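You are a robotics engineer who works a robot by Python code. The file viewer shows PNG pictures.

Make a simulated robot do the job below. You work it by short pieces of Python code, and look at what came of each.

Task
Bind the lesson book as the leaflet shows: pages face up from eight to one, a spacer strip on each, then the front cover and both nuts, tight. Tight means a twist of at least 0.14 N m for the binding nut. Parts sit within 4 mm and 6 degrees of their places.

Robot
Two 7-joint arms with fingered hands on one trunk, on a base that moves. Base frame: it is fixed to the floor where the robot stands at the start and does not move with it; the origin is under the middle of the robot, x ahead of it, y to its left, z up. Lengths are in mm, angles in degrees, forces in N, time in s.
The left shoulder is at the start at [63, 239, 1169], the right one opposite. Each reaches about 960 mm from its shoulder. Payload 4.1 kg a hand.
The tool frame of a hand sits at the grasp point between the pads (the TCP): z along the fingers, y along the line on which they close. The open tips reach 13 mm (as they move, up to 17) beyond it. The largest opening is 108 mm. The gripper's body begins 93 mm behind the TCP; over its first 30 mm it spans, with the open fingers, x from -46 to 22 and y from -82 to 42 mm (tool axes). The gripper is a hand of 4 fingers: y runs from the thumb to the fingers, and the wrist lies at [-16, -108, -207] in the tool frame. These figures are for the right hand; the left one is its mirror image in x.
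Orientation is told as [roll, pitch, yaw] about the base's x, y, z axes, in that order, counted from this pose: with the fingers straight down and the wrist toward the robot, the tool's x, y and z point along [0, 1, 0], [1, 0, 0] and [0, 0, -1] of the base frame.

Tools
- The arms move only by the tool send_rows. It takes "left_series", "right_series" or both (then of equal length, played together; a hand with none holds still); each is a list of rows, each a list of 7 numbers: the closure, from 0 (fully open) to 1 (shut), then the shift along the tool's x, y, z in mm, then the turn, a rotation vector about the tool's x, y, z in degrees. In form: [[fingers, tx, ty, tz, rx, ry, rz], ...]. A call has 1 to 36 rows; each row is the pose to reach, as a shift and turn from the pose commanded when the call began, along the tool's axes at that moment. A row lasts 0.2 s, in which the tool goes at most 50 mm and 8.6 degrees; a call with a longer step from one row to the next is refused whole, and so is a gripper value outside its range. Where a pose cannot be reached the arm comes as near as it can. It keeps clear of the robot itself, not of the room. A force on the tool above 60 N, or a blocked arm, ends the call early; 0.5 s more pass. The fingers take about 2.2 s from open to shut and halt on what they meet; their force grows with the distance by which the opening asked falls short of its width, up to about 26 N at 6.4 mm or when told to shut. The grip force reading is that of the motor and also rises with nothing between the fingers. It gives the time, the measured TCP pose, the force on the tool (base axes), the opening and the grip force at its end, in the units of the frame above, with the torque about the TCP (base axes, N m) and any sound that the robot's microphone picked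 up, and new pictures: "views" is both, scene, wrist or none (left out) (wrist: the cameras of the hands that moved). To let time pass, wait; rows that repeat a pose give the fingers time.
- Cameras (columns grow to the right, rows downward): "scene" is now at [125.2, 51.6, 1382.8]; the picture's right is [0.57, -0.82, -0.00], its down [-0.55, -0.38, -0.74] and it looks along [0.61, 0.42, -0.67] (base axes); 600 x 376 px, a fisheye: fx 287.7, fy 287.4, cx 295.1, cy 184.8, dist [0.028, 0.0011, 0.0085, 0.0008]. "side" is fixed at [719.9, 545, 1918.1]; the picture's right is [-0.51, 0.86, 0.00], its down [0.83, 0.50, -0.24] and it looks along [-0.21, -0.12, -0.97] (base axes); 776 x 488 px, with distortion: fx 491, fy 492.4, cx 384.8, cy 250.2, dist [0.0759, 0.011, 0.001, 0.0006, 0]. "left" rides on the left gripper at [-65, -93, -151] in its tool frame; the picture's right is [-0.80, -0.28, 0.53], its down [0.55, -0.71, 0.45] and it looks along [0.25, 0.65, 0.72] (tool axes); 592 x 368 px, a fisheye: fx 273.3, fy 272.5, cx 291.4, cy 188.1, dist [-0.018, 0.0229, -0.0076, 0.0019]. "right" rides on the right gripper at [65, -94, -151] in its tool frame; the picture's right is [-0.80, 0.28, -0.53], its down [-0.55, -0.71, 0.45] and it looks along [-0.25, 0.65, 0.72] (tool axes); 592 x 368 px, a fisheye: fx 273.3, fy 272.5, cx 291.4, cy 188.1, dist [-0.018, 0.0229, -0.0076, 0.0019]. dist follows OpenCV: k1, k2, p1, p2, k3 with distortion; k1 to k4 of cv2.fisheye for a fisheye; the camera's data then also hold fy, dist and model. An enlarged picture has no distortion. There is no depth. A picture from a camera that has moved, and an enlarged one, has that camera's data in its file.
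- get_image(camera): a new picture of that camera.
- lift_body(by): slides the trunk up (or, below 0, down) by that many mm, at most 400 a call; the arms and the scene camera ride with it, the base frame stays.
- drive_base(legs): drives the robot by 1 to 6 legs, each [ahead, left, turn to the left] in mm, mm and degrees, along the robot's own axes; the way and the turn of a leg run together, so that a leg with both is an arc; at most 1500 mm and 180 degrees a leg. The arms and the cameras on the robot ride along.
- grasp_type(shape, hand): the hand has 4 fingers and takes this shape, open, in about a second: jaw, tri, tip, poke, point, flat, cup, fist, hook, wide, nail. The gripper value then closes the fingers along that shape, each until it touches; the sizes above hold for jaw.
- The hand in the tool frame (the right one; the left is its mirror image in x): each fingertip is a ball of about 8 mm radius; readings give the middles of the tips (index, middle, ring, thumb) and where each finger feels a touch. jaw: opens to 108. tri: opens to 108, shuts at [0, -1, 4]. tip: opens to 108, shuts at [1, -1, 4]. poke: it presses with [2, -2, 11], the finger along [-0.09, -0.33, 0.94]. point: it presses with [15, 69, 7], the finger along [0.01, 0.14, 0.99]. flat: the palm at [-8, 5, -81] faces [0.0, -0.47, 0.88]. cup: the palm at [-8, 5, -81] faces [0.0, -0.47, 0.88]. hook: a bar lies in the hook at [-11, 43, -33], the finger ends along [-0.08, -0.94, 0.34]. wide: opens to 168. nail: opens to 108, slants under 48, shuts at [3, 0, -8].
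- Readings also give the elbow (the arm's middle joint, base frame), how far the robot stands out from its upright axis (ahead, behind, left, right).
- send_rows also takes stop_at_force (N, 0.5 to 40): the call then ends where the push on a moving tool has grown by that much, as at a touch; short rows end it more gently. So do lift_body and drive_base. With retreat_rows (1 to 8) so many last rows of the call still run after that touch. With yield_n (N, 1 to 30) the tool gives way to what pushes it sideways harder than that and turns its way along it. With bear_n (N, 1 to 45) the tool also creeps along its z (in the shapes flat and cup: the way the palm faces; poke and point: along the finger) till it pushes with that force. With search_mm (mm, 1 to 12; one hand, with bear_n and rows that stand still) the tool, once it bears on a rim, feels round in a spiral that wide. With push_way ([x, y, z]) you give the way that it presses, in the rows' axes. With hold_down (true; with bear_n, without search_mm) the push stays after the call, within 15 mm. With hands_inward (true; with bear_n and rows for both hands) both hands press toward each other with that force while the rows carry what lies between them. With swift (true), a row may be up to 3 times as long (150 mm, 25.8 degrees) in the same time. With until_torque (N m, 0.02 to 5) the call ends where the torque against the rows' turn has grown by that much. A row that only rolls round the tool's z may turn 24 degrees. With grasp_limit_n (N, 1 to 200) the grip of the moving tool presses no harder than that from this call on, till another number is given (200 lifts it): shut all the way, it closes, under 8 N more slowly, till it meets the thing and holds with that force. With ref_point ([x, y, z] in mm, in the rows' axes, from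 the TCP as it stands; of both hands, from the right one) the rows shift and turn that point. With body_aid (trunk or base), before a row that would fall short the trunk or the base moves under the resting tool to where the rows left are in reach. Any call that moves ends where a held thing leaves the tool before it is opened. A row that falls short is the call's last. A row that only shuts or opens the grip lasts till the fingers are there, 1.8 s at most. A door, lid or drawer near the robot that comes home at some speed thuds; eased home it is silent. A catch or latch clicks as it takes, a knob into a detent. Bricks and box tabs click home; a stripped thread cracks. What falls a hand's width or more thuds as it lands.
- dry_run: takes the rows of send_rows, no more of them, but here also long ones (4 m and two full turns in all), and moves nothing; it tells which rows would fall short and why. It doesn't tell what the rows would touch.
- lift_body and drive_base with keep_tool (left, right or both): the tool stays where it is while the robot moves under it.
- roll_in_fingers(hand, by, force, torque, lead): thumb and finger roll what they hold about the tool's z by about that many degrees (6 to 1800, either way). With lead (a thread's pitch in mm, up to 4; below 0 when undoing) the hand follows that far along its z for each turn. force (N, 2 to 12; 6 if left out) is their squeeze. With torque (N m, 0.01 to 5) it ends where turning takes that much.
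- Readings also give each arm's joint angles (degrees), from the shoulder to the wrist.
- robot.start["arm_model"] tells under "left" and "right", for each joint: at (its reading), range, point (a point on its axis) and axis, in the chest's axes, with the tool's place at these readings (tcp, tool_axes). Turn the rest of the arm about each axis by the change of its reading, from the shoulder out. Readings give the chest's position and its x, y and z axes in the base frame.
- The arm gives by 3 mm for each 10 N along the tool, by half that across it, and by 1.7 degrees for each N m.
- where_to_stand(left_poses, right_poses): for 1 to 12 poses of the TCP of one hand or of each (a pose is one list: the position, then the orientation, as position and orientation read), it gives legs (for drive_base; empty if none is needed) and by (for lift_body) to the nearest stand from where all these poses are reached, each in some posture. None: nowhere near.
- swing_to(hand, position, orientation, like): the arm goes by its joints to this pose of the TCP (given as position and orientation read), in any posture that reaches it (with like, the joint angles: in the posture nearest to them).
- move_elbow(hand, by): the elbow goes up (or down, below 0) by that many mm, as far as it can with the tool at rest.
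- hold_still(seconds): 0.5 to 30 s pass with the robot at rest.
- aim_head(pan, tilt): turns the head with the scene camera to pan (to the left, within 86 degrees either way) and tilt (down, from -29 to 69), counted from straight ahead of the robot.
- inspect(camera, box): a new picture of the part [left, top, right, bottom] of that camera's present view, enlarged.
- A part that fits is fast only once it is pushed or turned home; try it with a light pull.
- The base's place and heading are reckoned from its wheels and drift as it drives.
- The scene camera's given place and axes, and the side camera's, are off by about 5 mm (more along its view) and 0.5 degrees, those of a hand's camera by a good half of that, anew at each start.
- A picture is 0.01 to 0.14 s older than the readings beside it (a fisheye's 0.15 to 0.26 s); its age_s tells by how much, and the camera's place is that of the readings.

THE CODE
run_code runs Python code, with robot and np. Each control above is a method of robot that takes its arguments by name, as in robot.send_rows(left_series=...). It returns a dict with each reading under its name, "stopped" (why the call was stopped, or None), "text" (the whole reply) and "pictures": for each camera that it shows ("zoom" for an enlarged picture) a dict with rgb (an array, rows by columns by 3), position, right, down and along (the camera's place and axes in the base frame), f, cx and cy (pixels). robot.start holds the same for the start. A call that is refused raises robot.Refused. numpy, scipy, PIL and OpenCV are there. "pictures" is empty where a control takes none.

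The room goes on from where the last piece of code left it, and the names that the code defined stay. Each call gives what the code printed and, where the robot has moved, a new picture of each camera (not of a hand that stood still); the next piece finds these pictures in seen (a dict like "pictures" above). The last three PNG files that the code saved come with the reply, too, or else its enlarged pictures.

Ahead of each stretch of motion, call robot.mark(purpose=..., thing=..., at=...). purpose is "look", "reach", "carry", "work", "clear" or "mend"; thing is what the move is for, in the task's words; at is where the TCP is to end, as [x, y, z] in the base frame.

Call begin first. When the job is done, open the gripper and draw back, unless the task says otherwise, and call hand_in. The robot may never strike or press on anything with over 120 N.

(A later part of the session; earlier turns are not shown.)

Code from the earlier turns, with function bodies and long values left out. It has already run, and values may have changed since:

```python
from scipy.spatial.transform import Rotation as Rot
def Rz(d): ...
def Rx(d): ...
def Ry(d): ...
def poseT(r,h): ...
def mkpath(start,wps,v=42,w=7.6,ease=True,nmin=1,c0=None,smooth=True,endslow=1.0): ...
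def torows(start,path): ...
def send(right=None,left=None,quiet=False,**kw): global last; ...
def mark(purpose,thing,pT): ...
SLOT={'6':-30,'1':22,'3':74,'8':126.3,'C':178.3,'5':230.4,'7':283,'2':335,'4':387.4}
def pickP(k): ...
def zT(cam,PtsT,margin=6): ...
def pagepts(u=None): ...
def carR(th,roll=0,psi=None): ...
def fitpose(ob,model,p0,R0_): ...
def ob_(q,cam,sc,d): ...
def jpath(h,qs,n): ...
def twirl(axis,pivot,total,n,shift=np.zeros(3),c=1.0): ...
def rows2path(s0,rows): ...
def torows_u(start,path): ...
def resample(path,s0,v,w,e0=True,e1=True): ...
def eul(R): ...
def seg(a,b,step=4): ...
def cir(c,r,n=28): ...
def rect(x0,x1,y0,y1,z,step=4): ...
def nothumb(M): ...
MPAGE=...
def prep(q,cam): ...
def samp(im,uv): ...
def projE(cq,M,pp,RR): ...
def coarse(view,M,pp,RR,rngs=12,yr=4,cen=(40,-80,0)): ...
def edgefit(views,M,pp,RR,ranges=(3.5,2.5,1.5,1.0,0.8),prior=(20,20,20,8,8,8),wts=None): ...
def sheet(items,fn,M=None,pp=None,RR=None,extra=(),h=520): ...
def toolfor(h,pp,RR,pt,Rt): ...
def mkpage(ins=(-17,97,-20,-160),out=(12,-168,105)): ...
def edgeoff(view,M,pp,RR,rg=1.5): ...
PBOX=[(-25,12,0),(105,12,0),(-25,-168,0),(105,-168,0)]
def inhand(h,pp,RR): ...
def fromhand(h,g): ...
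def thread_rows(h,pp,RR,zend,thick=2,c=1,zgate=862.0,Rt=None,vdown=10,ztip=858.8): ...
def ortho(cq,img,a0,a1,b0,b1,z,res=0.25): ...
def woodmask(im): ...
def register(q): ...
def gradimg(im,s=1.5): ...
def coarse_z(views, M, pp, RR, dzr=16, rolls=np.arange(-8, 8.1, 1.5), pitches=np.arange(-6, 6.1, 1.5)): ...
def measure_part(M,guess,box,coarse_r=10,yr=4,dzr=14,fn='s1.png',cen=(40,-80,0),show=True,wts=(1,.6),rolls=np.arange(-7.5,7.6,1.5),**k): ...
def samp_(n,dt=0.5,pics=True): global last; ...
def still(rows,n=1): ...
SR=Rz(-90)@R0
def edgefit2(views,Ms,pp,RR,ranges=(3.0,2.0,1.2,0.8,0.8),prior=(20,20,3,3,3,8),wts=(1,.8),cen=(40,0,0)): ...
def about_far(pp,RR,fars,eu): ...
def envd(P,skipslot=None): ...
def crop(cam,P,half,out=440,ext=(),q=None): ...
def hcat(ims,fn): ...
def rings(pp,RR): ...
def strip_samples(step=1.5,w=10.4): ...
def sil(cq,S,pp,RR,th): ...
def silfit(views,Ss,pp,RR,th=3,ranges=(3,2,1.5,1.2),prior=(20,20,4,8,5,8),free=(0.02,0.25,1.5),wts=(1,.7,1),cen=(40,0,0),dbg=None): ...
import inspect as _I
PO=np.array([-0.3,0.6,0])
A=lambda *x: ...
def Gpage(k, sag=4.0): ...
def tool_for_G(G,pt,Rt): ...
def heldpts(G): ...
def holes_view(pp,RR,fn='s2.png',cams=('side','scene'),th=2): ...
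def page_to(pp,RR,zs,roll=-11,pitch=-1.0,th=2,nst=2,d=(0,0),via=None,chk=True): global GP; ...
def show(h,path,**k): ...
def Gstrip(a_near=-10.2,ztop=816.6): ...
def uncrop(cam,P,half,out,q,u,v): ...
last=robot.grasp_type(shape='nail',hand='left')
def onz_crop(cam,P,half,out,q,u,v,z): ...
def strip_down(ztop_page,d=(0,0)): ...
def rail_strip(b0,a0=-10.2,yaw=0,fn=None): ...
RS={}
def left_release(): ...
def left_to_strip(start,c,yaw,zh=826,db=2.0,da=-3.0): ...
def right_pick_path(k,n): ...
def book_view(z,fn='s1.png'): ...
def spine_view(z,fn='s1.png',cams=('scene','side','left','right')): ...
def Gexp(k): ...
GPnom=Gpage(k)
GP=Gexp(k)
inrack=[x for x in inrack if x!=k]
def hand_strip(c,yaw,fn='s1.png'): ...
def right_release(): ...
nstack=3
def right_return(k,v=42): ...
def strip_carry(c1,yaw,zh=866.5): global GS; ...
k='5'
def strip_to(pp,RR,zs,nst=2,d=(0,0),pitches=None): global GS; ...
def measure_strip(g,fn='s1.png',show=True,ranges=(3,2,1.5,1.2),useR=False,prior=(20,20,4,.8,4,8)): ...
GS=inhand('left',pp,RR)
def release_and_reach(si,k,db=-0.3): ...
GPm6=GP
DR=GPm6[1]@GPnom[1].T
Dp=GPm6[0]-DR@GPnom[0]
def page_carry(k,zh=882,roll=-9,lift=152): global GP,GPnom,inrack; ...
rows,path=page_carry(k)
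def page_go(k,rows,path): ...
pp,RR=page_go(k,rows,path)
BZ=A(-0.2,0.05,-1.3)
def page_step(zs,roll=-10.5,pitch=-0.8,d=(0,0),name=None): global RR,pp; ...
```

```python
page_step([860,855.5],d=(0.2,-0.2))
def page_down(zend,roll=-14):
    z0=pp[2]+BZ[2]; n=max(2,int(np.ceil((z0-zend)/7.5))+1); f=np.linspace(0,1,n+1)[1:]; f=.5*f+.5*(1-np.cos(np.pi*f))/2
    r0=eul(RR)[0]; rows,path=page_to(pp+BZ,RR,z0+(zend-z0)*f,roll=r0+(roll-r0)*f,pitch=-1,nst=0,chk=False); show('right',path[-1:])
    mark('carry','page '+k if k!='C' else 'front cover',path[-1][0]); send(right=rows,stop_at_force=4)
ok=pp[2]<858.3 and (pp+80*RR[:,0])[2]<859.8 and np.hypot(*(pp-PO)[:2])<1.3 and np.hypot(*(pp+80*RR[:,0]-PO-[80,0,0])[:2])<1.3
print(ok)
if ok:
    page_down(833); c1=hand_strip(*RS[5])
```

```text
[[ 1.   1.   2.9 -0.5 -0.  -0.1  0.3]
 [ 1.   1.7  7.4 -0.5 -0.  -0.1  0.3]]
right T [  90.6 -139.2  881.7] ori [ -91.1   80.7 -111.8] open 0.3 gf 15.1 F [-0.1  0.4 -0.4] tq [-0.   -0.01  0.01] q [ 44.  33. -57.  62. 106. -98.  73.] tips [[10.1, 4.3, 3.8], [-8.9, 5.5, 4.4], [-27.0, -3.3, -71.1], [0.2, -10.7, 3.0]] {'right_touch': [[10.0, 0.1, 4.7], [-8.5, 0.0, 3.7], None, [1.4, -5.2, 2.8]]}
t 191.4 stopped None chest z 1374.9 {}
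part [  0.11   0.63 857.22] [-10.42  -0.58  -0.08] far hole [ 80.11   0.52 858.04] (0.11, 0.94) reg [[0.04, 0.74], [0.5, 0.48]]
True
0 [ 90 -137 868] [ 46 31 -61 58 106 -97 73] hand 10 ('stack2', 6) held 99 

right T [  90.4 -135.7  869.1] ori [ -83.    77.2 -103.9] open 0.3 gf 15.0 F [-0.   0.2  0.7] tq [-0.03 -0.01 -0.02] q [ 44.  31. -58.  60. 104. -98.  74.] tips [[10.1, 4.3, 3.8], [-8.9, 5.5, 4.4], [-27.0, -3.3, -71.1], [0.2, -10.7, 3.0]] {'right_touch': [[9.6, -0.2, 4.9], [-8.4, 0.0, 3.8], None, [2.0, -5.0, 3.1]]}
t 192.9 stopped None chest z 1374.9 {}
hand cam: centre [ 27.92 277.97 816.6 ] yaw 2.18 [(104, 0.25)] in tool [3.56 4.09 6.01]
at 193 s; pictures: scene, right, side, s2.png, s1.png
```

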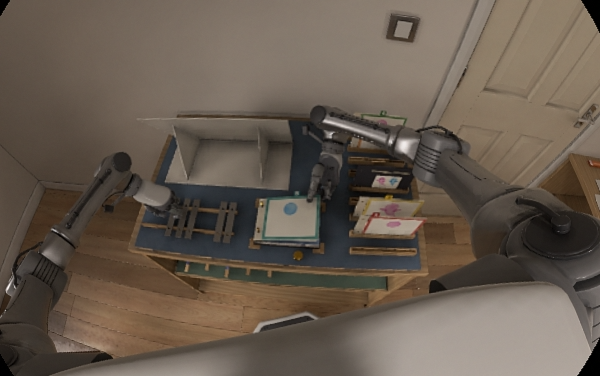

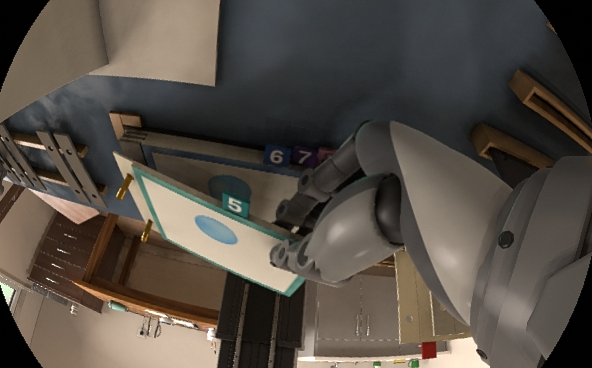

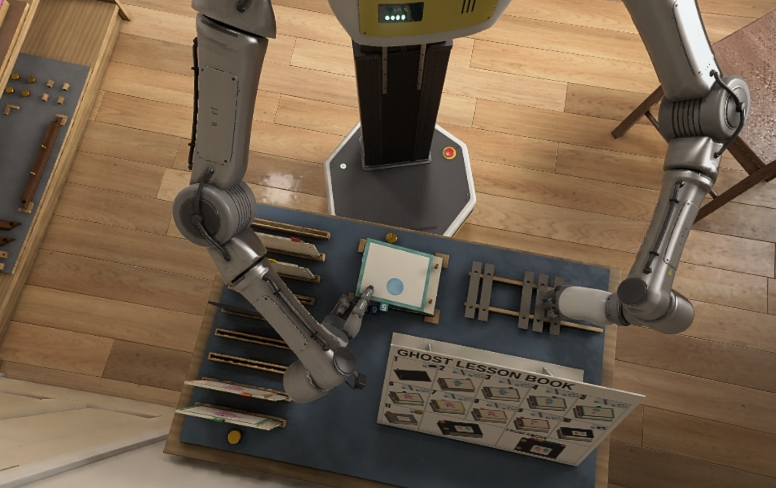

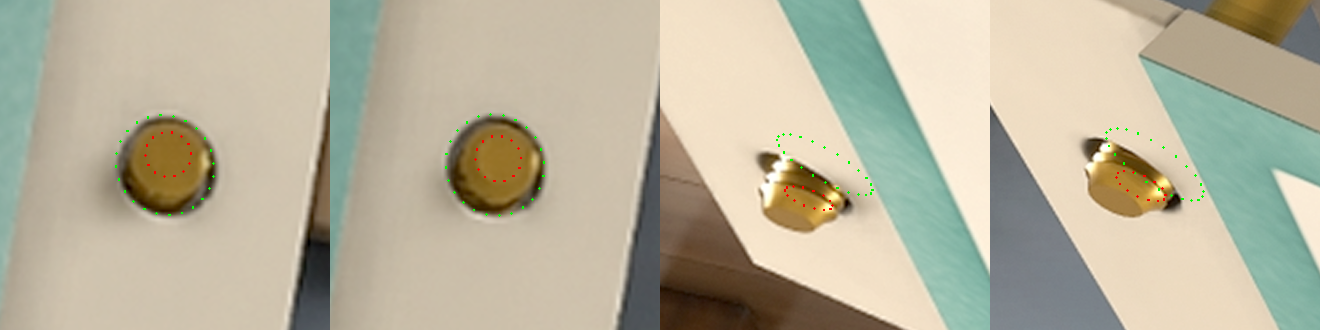

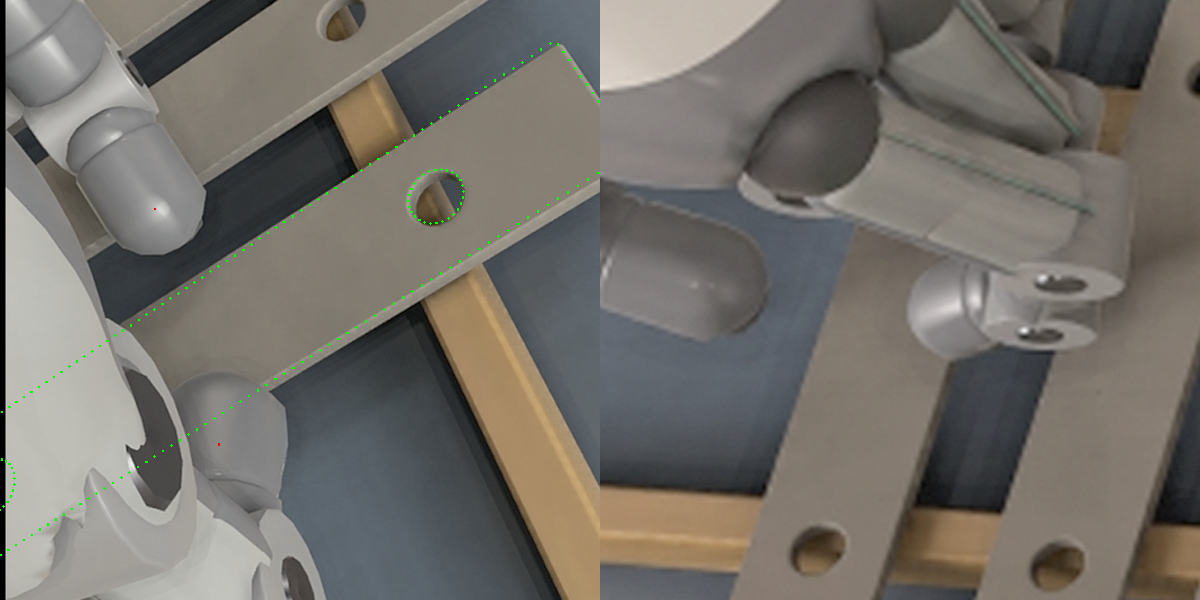

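```python
def release_and_lower(si,c1,z0,db=1.9,da=-4.0,zt=814.7,close=True):
    global pp,RR,nstack
    nstack+=1
    sR,relR=right_release()
    sL=poseT(last,'left'); p,R=sL; Rn=Rz(RS[si][1])@Ry(6)@SR; tgt=A(c1[0]+0.7+da,c1[1]+0.85+db,zt+p[2]-z0)
    pathL=[(A(*(p[:2]+f*(tgt-p)[:2]),p[2]+g*(tgt-p)[2]),Rn if f==1 else Rz(RS[si][1])@Ry(3)@SR,.8) for f,g in ((.6,.1),(1,.35),(1,.7),(1,.93),(1,1),(1,1))]
    mark('clear','page '+k,relR[-1][0])
    send(right=torows(sR,relR),left=torows(sL,pathL))
    pp,RR=measure_part(MPAGE,(A(0,0.6,803.2+5*nstack),np.eye(3)),PBOX,4,2,dzr=4,rolls=np.arange(-3,3.1,.75),fn='s2.png')
    return hand_strip(*RS[si])
c1=release_and_lower(5,c1,823.2)
```

```text
left T [ 26.5 280.4 813.7] ori [ -5.8   0.3 -89.7] open 21.8 gf 0.0 F [-0.2  0.6  0.7] tq [-0.02  0.05  0.02] q [ 35.  38. -43.  72.  90. -80. -85.] tips [[-2.2, 18.7, -7.1], [8.5, -4.0, -51.0], [27.0, -8.8, -60.1], [-0.5, -19.0, -8.9]] {'left_touch': [[-0.4, 27.5, -4.5], None, None, None]}
right T [ 146.5 -136.   875.7] ori [ -83.2   77.2 -104.1] open 16.3 gf 0.0 F [-0.1 -0.1  0. ] tq [0.03 0.03 0.04] q [  54.   20.  -59.   28.  102. -104.   58.] tips [[9.2, 15.5, 4.0], [-8.5, 16.0, 4.4], [-26.8, -5.6, -60.3], [-0.1, -17.1, 3.1]] {}
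t 195.4 stopped None chest z 1372.8 {}
part [  0.3    0.98 823.35] [ 0.17 -0.09 -0.12] far hole [ 80.3    0.81 823.47] (0.12, 0.9) reg [[0.06, 0.6], [0.47, 0.35]]
hand cam: centre [ 27.92 279.38 816.6 ] yaw 0.43 [(96, 0.07)] in tool [ 1.09  1.05 -3.03]
at 195 s; pictures: scene, right, left, side, s2.png, s1.png
```

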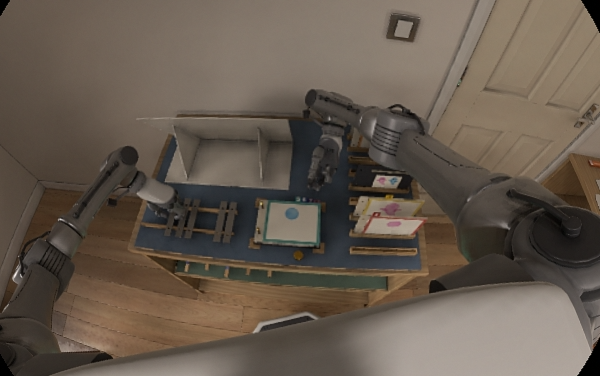

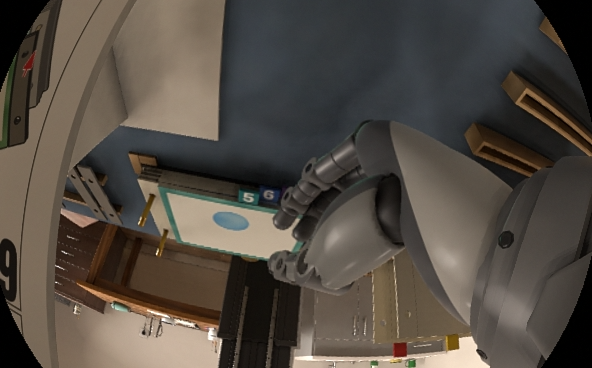

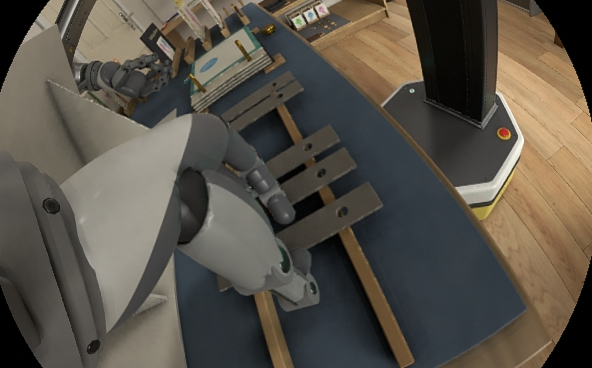

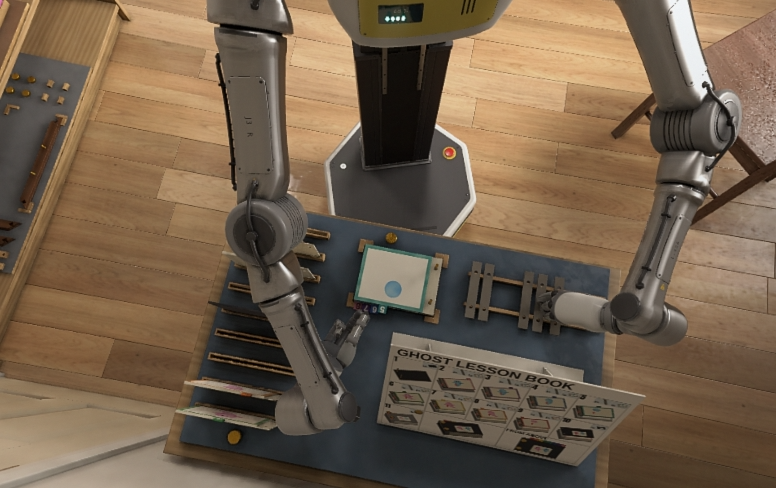

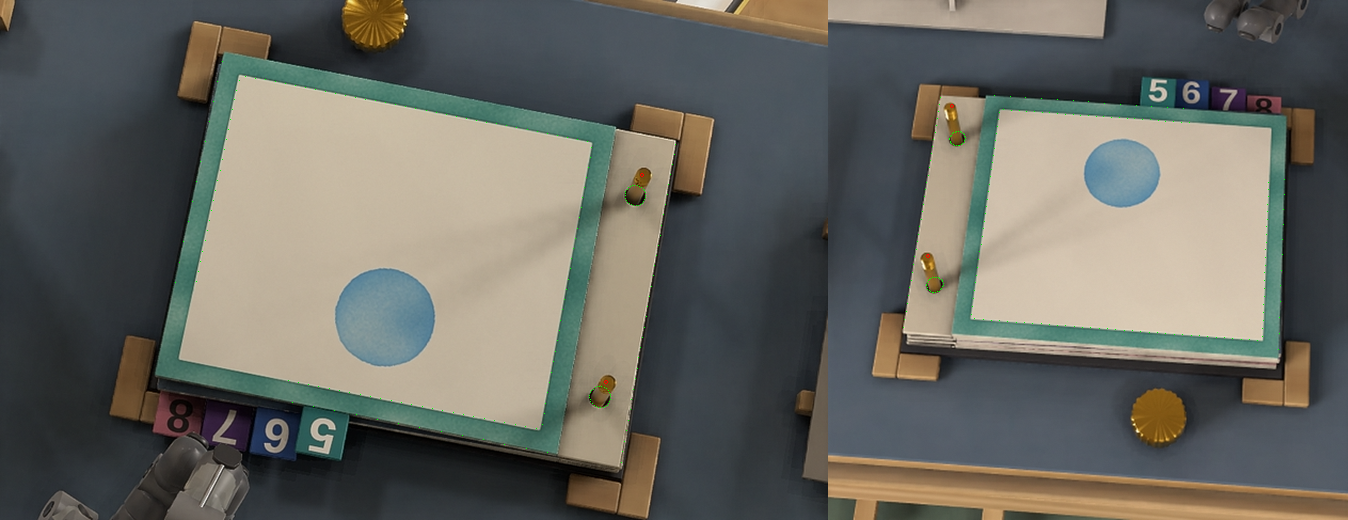

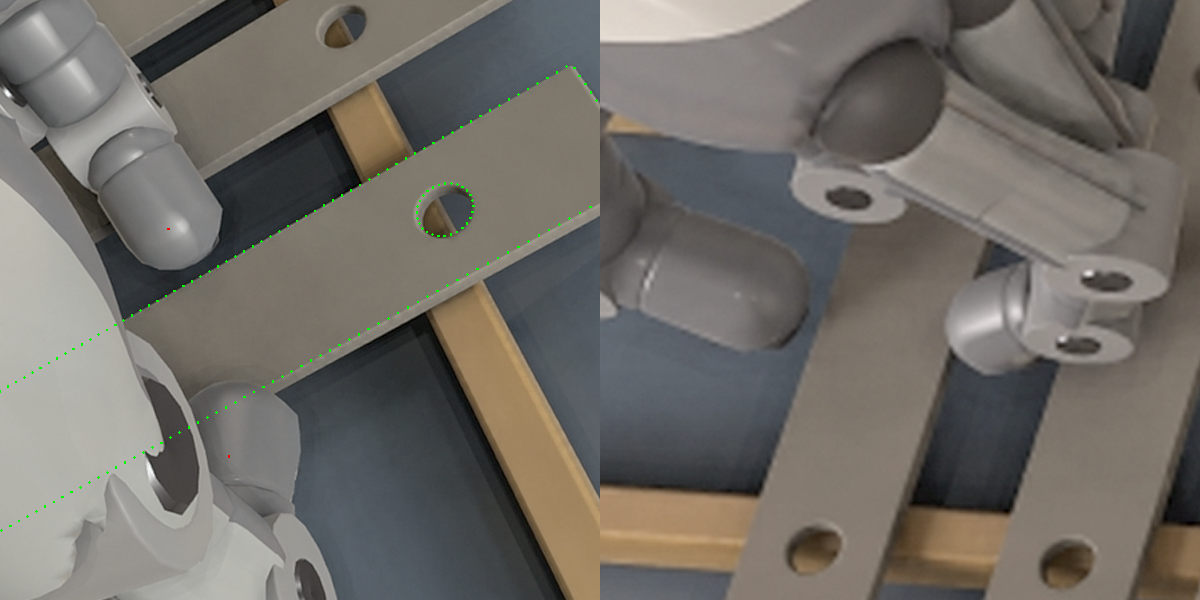

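```python
def strip_close(dz):
    p,R=poseT(last,'left'); mark('reach','spacer strip',p+[0,0,dz]); r=torows((p,R),[(p+[0,0,dz],R,1)]*2)
    send(left=r,grasp_limit_n=5)
strip_close(1.3)
c1=hand_strip(*RS[5])
k='4'; sR,ret=right_return(k); show('right',ret+[(pickP(k),carR(0),.78)]); print(robot.dry_run(right_series=torows(sR,ret+[(pickP(k),carR(0),.78)]))['text'][:160])
```

```text
left T [ 27.2 279.8 816.5] ori [ -5.9   0.4 -89.6] open 12.6 gf 4.9 F [-0.1 -1.1  1.4] tq [0.03 0.01 0.  ] q [ 35.  38. -43.  72.  90. -81. -85.] tips [[-2.9, 13.7, -6.4], [9.0, -4.2, -52.3], [27.4, -6.4, -59.4], [-1.2, -15.9, -7.7]] {'left_touch': [[0.6, 11.4, -1.0], None, None, [4.2, -9.7, -0.8]]}
t 196.3 stopped None chest z 1372.8 {}
hand cam: centre [ 28.28 281.07 816.6 ] yaw 0.18 [(103, 0.16)] in tool [ 1.03 -1.3  -0.2 ]
0 [ 146 -140 895] [ 53  27 -61  43 107 -102  64] hand 40 ('pg2', 22) held 99 
1 [ 146 -149 928] [ 53  35 -62  57 110 -100  69] hand 45 ('pgC', 11) held 99 
2 [ 148 -167 962] [ 53 44 -62 71 111 -95 72] hand 37 ('pgC', 11) held 99 
3 [ 159 -190 987] [ 53 51 -63 81 110 -90 72] hand 44 ('pgC', 7) held 99 
4 [ 173 -212 1005] [ 54 56 -63 87 108 -86 71] hand 57 ('pgC', 6) held 99 
5 [ 189 -235 1019] [ 54 61 -62 92 105 -83 70] hand 70 ('pgC', 4) held 99 
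6 [ 207 -257 1027] [ 54 65 -62 95 101 -78 69] hand 82 ('pgC', 1) held 99 
7 [ 226 -280 1030] [ 52 69 -62 98 97 -74 67] hand 90 ('tab2', 6) held 99 
8 [ 252 -304 1029] [ 51 72 -61 98 93 -69 64] hand 78 ('tab2', 6) held 99 
9 [ 283 -328 1028] [ 50 73 -61 96 89 -64 60] hand 71 ('tab2', 4) held 99 
10 [ 315 -352 1025] [ 48 74 -60 93 86 -59 57] hand 65 ('tab2', 1) held 99 
11 [ 346 -375 1021] [ 46 74 -59 90 82 -52 54] hand 66 ('tab4', 1) held 99 
12 [ 371 -394 1016] [ 44 74 -58 88 77 -45 53] hand 59 ('tab4', 0) held 99 
13 [ 383 -408 1008] [ 40 75 -58 89 69 -37 56] hand 55 ('tab4', 0) held 99 
14 [ 387 -414 981] [ 35 73 -57 88 60 -30 60] hand 33 ('pg4', 1) held 99 
15 [ 387 -417 965] [ 32 72 -56 87 54 -28 63] hand 18 ('pg4', 1) held 99 
16 [ 387 -417 917] [ 31 67 -57 81 52 -24 62] hand -6 ('pg4', 0) held 99 

every row is in reach
right fingertips at the last pose, as now bent (base frame): [[984.0, 280.0, 919.0], [989.0, 264.0, 913.0], [980.0, 220.0, 968.0], [955.0,
at 196 s; pictures: scene, left, side, s1.png
```

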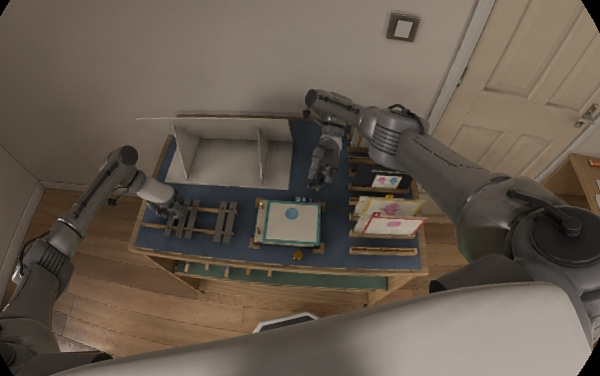

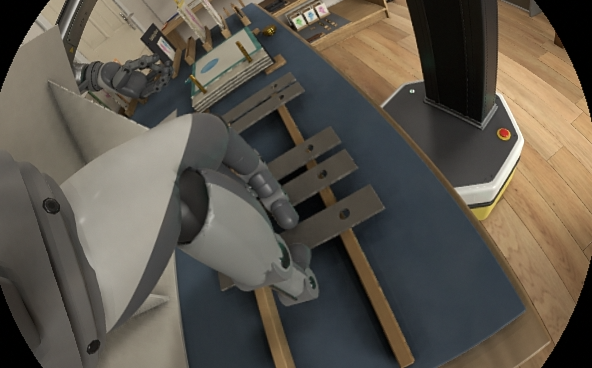

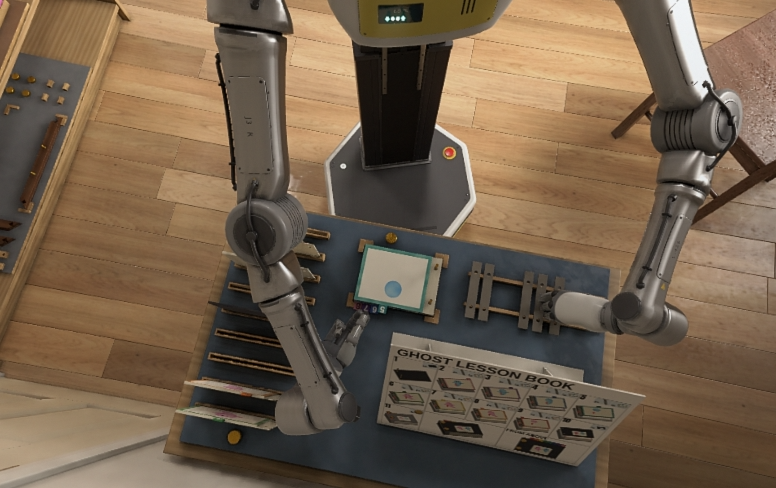

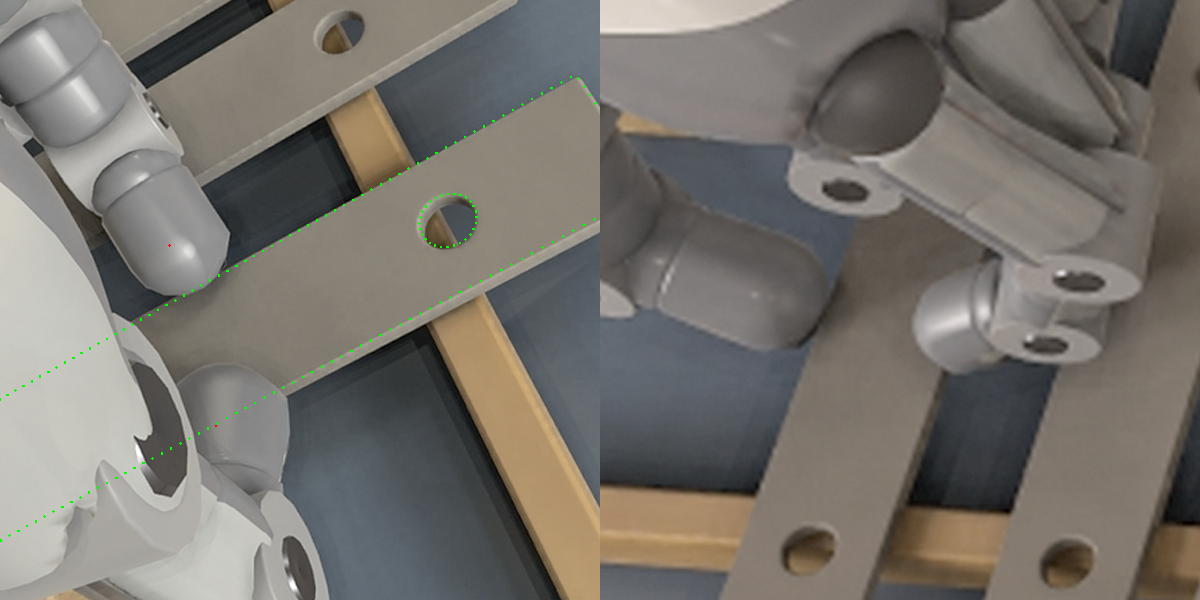

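```python
sL,pathL=strip_carry(c1+[0,0,0.8],0.3,zh=868)
mark('carry','spacer strip',pathL[-1][0])
send(left=still(torows(sL,pathL),2),right=torows(sR,ret))
src=_I.getsource(measure_strip).replace("SS[SS[:,0]<22]]","SS[(SS[:,0]<22)|(SS[:,0]>97)]]").replace("(30,11,0),(30,-11,0),(0,0,-20)]","(105,11,0),(105,-11,0),(0,0,-20)]").replace("        print('   ',round(sc),o[0].round(1),eul(o[1]).round(1))\n","")
exec(src.replace('def measure_strip(','def measure_strip2('))
pp,RR=measure_strip(fromhand('left',GS)); _=measure_strip2((pp,RR),show=False)
```

```text
left T [ 38.   -1.  866.5] ori [ -5.9   0.3 -89.7] open 12.3 gf 5.2 F [-0.1  0.3 -1.3] tq [ 0.01 -0.    0.  ] q [ 35.  24. -53.  97.  73. -75. -47.] tips [[-2.9, 13.7, -6.4], [8.7, -2.8, -60.6], [27.3, -6.0, -69.8], [-1.3, -16.3, -9.1]] {'left_touch': [[2.6, 10.6, 0.0], None, None, [4.1, -9.5, -1.2]]}
right T [ 388.  -416.4  967. ] ori [19.   0.1  0.2] open 24.4 gf 0.0 F [-0.  -0.7  0.3] tq [0.01 0.01 0.01] q [ 38.  75. -66.  87.  52. -23.  70.] tips [[9.3, 20.4, 4.3], [-8.3, 21.6, 4.5], [-26.8, -5.6, -60.3], [-1.0, -20.9, 3.5]] {}
t 200.8 stopped None chest z 1372.8 {}
    166 [  0.8  -0.  865.2] [ 0.3 -4.3 -1.2]
    166 [  0.8  -0.  865.2] [ 0.3 -4.3 -1.2]
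    166 [  0.8  -0.  865.3] [ 0.3 -4.3 -1.2]
    165 [  0.8  -0.  865.3] [ 0.3 -4.4 -1.2]
    166 [  0.8  -0.1 865.3] [ 0.3 -4.3 -1.2]
    167 [  0.8  -0.  865.2] [ 0.3 -4.2 -1.2]
strip [  0.78  -0.03 865.21] [ 0.33 -4.21 -1.22] far hole [ 80.54  -1.73 871.08] [(82, 0.15), (91, 0.13), (77, 0.12)] offs [[0.1, -0.3, -0.0], [-0.6, 0.4, 0.3]]
strip [  0.95   0.19 865.18] [ 0.85 -4.69 -1.41] far hole [ 80.66  -1.78 871.72] [(88, 0.14), (89, 0.12), (97, 0.14)] offs [[0.0, -0.5, -0.1], [-0.7, 0.3, 0.8]]
at 201 s; pictures: scene, right, left, side, s1.png
```

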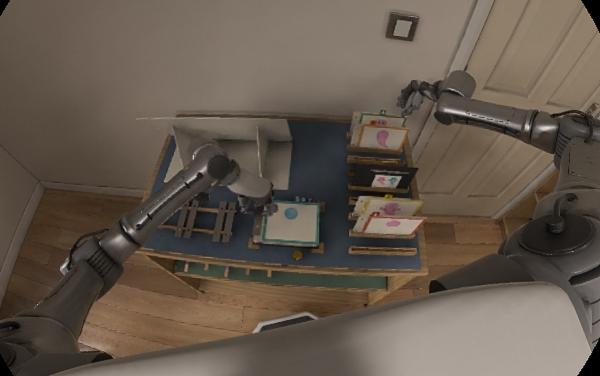

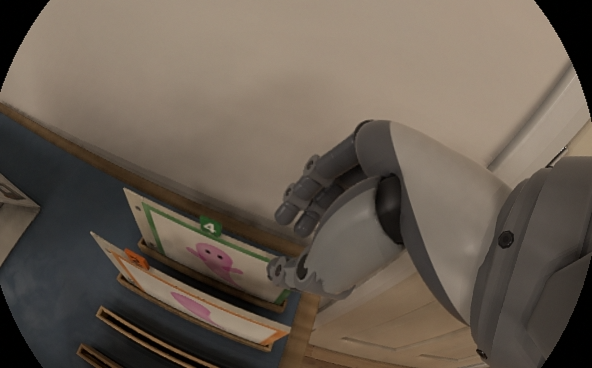

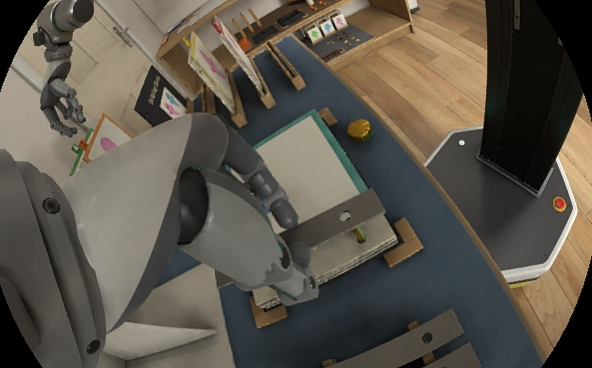

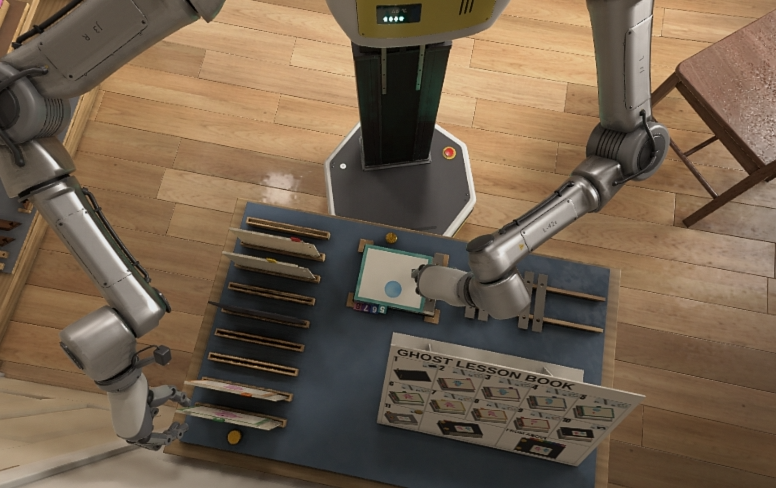

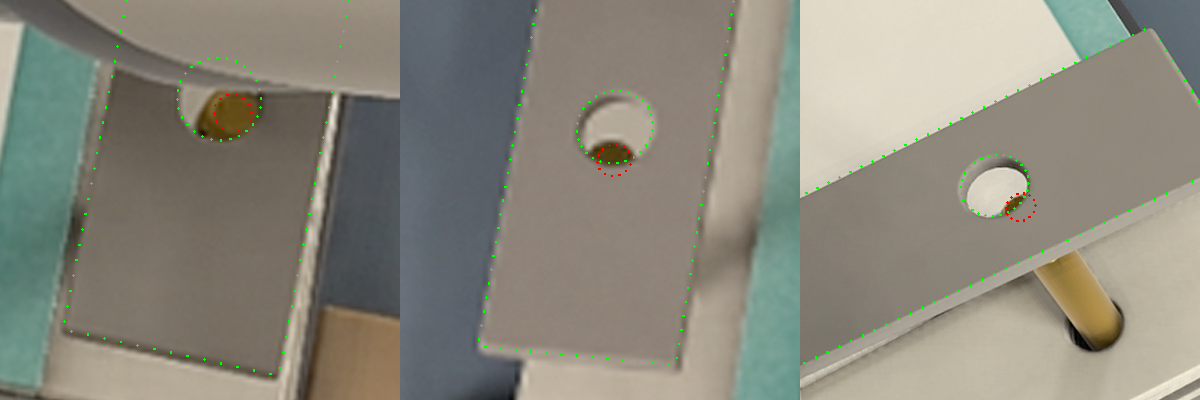

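```python
def strip_step(zs,pitches,d=(0,0)):
    global pp,RR
    rows,path=strip_to(pp,RR,zs,pitches=pitches,d=d); print(np.round(rows[:len(zs)],2))
    mark('carry','spacer strip',path[-1][0]); send(left=rows)
    pp,RR=measure_strip2(fromhand('left',GS))
strip_step([863.5,860.7],[-2.5,-1.5])
```

```text
[[ 1.   -0.77 -1.4   2.92 -0.1  -1.72 -1.2 ]
 [ 1.   -0.41 -1.39  6.36 -0.08 -2.72 -1.2 ]]
left T [ 37.    0.8 860.3] ori [ -8.3   0.3 -88.7] open 12.3 gf 5.2 F [-0.1  0.8  0.2] tq [ 0.04 -0.01  0.01] q [ 36.  23. -53.  94.  74. -75. -47.] tips [[-2.9, 13.7, -6.4], [8.7, -2.8, -60.6], [27.3, -6.0, -69.8], [-1.3, -16.3, -9.1]] {'left_touch': [[2.8, 11.0, 0.2], None, None, [3.6, -9.3, -1.3]]}
t 201.7 stopped None chest z 1372.8 {}
strip [ -0.31   0.3  860.98] [ 0.55 -2.47 -0.64] far hole [ 79.61  -0.59 864.42] [(63, 0.11), (84, 0.14), (93, 0.22)] offs [[0.0, 0.1, 0.0], [-0.3, -0.6, -0.4]]
at 202 s; pictures: scene, left, side, s1.png
```

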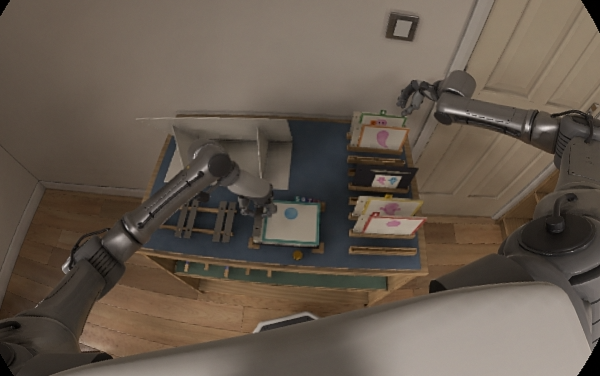

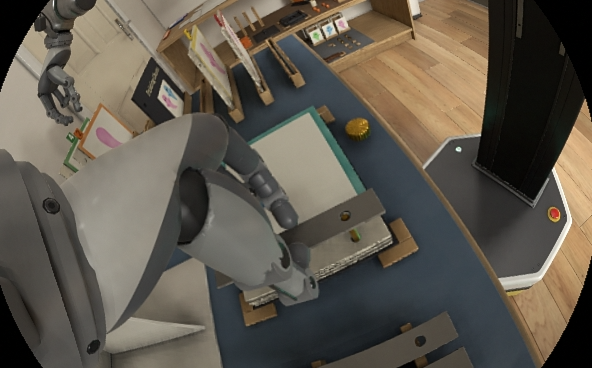

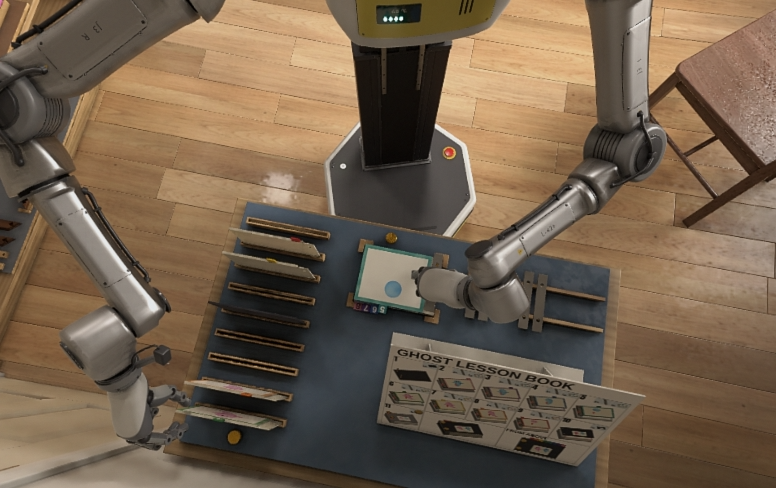

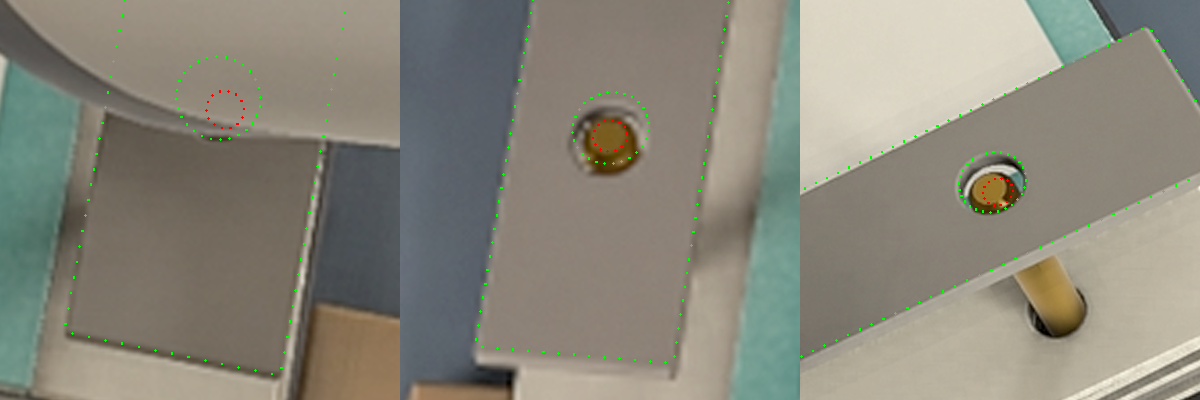

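```python
strip_step([860.3,856,852.5],[-2.3,-2.3,-2.3],d=(0.2,0))
```

```text
[[ 1.    0.3  -0.69  0.76 -0.09 -0.17 -0.63]
 [ 1.    0.92 -0.67  5.01 -0.09 -0.17 -0.63]
 [ 1.    1.42 -0.65  8.48 -0.09 -0.17 -0.63]]
left T [ 37.2   1.4 850.3] ori [ -9.    0.3 -88.2] open 12.3 gf 4.8 F [ 0.6 -0.1 -0.7] tq [-0.02 -0.    0.01] q [ 35.  22. -53.  93.  74. -75. -47.] tips [[-2.9, 13.7, -6.4], [8.7, -2.8, -60.6], [27.3, -6.0, -69.8], [-1.3, -16.3, -9.1]] {'left_touch': [[1.8, 9.8, 0.4], None, None, [4.0, -9.4, -1.0]]}
t 202.8 stopped None chest z 1372.8 {}
strip [ -0.07   0.97 854.62] [ 0.69 -2.2   0.06] far hole [ 79.87   1.04 857.69] [(63, 0.14), (81, 0.12), (78, 0.15)] offs [[0.2, -0.1, 0.1], [-2.6, 1.0, -1.4]]
at 203 s; pictures: scene, left, side, s1.png
```

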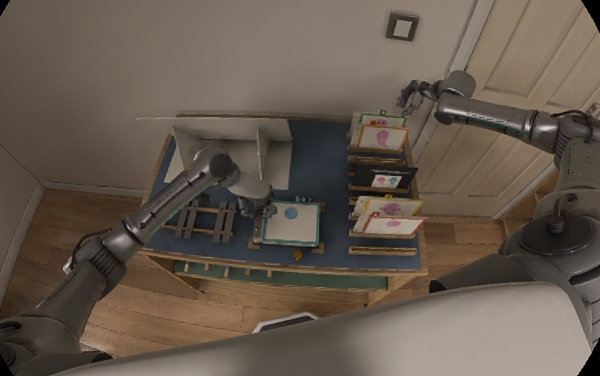

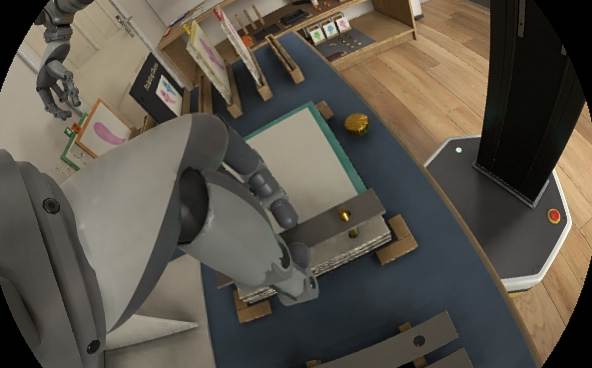

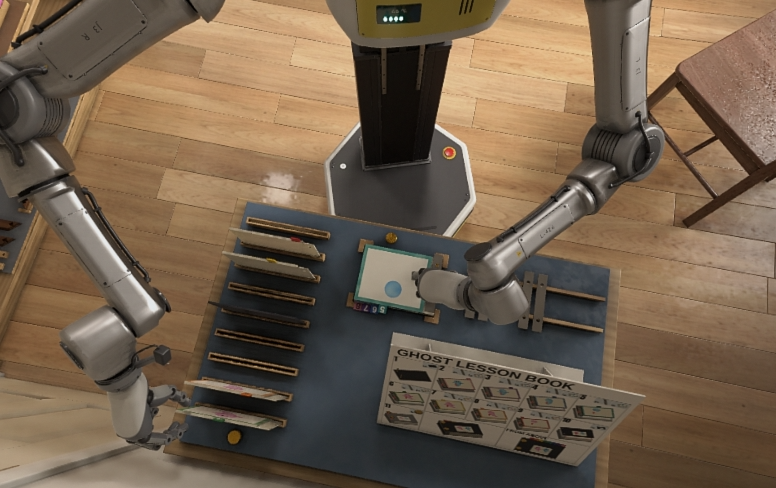

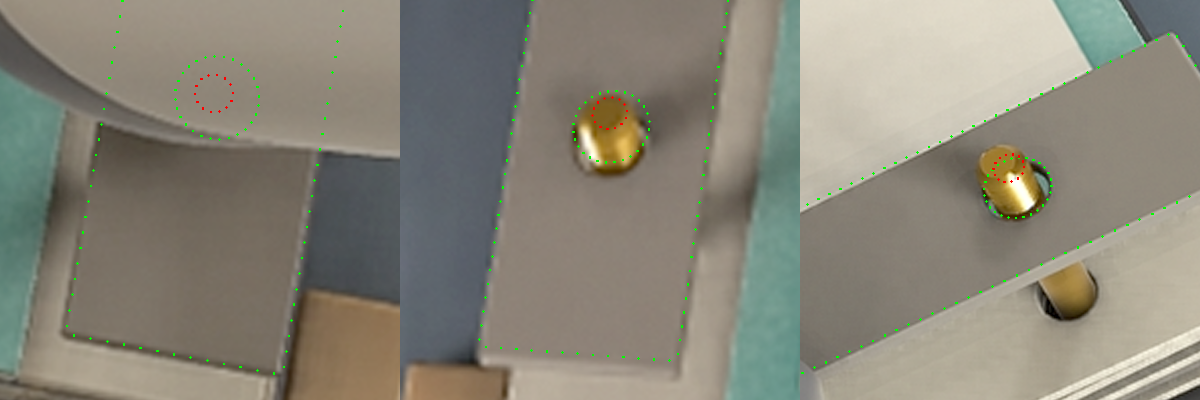

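```python
strip_down(826.8,d=(0.2,0.2))
RS[4],im=rail_strip(243)
q=zT('side',[(SLOT[k]-40,-250,931),(SLOT[k]+40,-460,931)],10)
top=np.array([(SLOT[k],b,931.4) for b in np.linspace(-263,-443,25)])
hcat([im,crop('side',(SLOT[k],-360,931),110,600,[(top,(0,255,0))],q)],'s1.png')
```

```text
left T [ 39.2   0.5 831. ] ori [ -9.    0.3 -88.1] open 12.3 gf 5.3 F [ 0.7 -0.1 -0.8] tq [0.02 0.02 0.02] q [ 35.  21. -54.  89.  74. -74. -50.] tips [[-2.9, 13.7, -6.4], [8.7, -2.8, -60.6], [27.3, -6.0, -69.8], [-1.3, -16.3, -9.1]] {'left_touch': [[3.1, 11.2, -0.3], None, None, [4.0, -9.9, -1.3]]}
t 204.2 stopped None chest z 1372.8 {}
rail strip centre [ 30.41 242.78 816.6 ] yaw 0.12 [(252, 0.35)]
at 204 s; pictures: scene, left, side, s1.png
```

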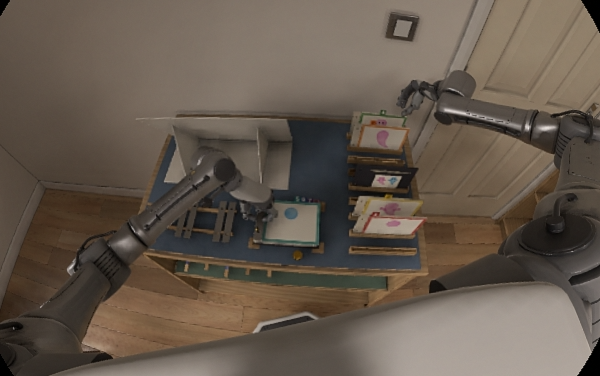

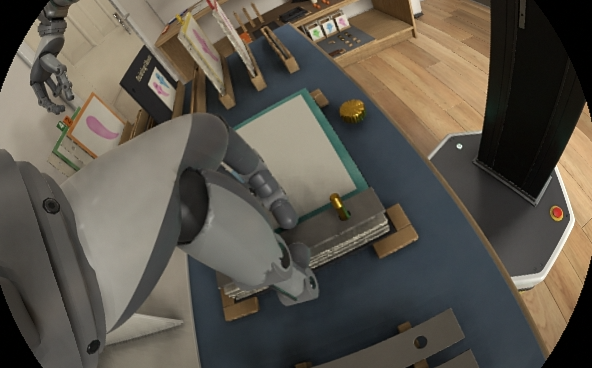

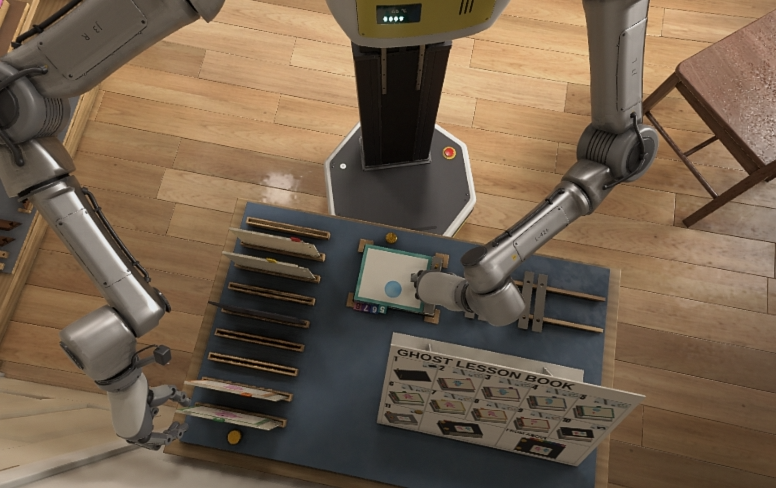

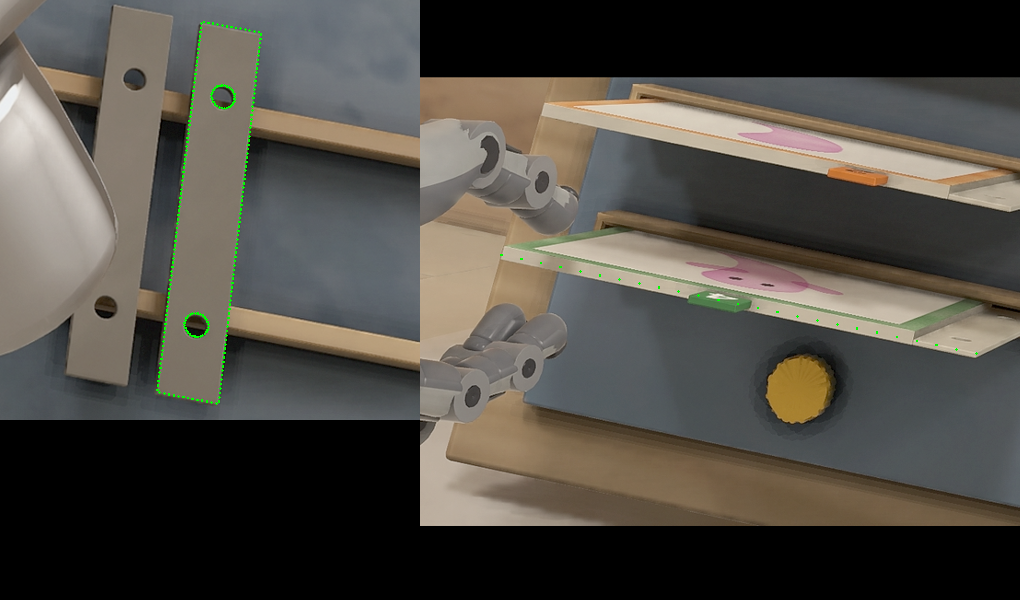

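```python
def left_to_strip(start,c,yaw,zh=826,db=2.0,da=-3.0):
    p,R=start; Rn=Rz(yaw)@Ry(7)@SR; tgt=A(c[0]+da,c[1]+db,zh)
    zc=max(866,p[2]+14); far=tgt[1]>150
    wps=[(A(36,p[1]+4,zc-6),R,.75),(A(33,p[1]+(45 if far else 35),zc+4),Rn,.78),(tgt+[0,-min(40,.2*tgt[1]),24 if far else 20],Rn,.8),(tgt,Rn,.8)]
    return mkpath(start,wps,c0=.74,v=40 if far else 30,endslow=.7)
def right_pick_path(k,n):
    sR=poseT(last,'right'); P=pickP(k)+[0.3+(2 if SLOT[k]>150 else 0),0,-0.5]
    path=mkpath(sR,[(P,carR(0),.78)],c0=.76,v=12); path+=[path[-1]]
    return sR,path+[(P,carR(0),1)]*max(3,n-len(path))
release_and_reach(4,k,db=0.8); zh1=poseT(last,'left')[0][2]
spine_view(826.2,cams=('scene','side','left'))
rows,path=page_carry(k,zh=880)
```

```text
left T [ 27.3 243.5 823.5] ori [ -7.1   0.  -89.4] open 22.5 gf 0.0 F [-0.2 -0.2 -0.1] tq [ 0.02  0.03 -0.04] q [ 34.  37. -44.  77.  89. -80. -79.] tips [[-1.4, 18.7, -8.0], [9.8, -4.2, -51.2], [27.2, -7.0, -59.5], [0.0, -19.1, -8.6]] {}
right T [ 389.5 -415.7  918.3] ori [19.  -0.3  0.1] open 0.0 gf 10.7 F [0.5 0.1 1.6] tq [ 0.01  0.04 -0.05] q [ 35.  69. -66.  81.  49. -20.  69.] tips [[10.4, 6.1, 4.7], [-9.7, 6.1, 7.2], [-26.8, -5.6, -60.3], [0.1, -11.2, 4.8]] {'right_touch': [[10.1, 0.7, 4.6], [-8.8, -0.3, 5.3], None, [0.0, -5.3, 3.6]]}
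t 208.5 stopped None chest z 1372.4 {}
0 [ 389 -416 938] [ 36 71 -65 83 50 -22 69] hand 22 ('pg2', 12) held -2 slot4
1 [ 389 -416 970] [ 38 74 -65 87 52 -24 69] hand 46 ('pg2', 2) held 31 slot4
2 [ 389 -415 1009] [ 40 78 -64 91 55 -27 68] hand 59 ('wall', 6) held 52 pg2
3 [ 388 -413 1047] [ 42 81 -64 95 59 -29 67] hand 60 ('wall', 6) held 52 pg2
4 [ 377 -404 1078] [ 44 84 -63 99 62 -34 67] hand 70 ('wall', 10) held 40 tab2
5 [ 343 -387 1086] [ 46 86 -63 105 65 -39 69] hand 98 ('wall', 10) held 19 tab2
6 [ 309 -369 1090] [ 47 87 -63 110 70 -44 71] hand 126 ('wall', 10) held 49 tab2
7 [ 276 -350 1093] [ 48 87 -63 114 74 -49 72] hand 140 ('tab2', 1) held 78 pgC
8 [ 245 -329 1094] [ 50 86 -63 116 80 -55 74] hand 151 ('tab2', 4) held 56 pgC
9 [ 220 -308 1091] [ 52 84 -63 117 85 -60 75] hand 147 ('pgC', 1) held 57 pgC
10 [ 198 -287 1086] [ 54 81 -63 116 90 -64 76] hand 138 ('pgC', 1) held 68 leaf
11 [ 178 -267 1079] [ 55 78 -64 115 95 -68 77] hand 130 ('pgC', 1) held 51 leaf
12 [ 160 -247 1071] [ 56 74 -65 113 100 -71 78] hand 120 ('pgC', 4) held 37 leaf
13 [ 144 -227 1061] [ 57 70 -66 110 104 -74 79] hand 107 ('pgC', 6) held 40 leaf
14 [ 130 -209 1050] [ 57 66 -67 106 109 -77 80] hand 96 ('pgC', 6) held 55 leaf
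15 [ 117 -192 1034] [ 57 62 -68 101 112 -79 80] hand 87 ('pgC', 6) held 62 strut
16 [ 106 -175 1012] [ 56 56 -69 95 116 -82 79] hand 66 ('pgC', 11) held 54 strut
17 [ 96 -158 982] [ 55 50 -70 87 118 -85 78] hand 48 ('pgC', 11) held 53 strut
18 [ 92 -145 946] [ 53 44 -71 79 118 -87 76] hand 42 ('pgC', 15) held 53 strut
19 [ 90 -138 918] [ 52 40 -72 72 118 -88 74] hand 33 ('leaf', 19) held 33 posts
20 [ 90 -135 903] [ 52 38 -72 68 117 -89 73] hand 26 ('leaf', 19) held 19 posts

every row is in reach
at 208 s; pictures: scene, right, left, side, s1.png, s2.png
```

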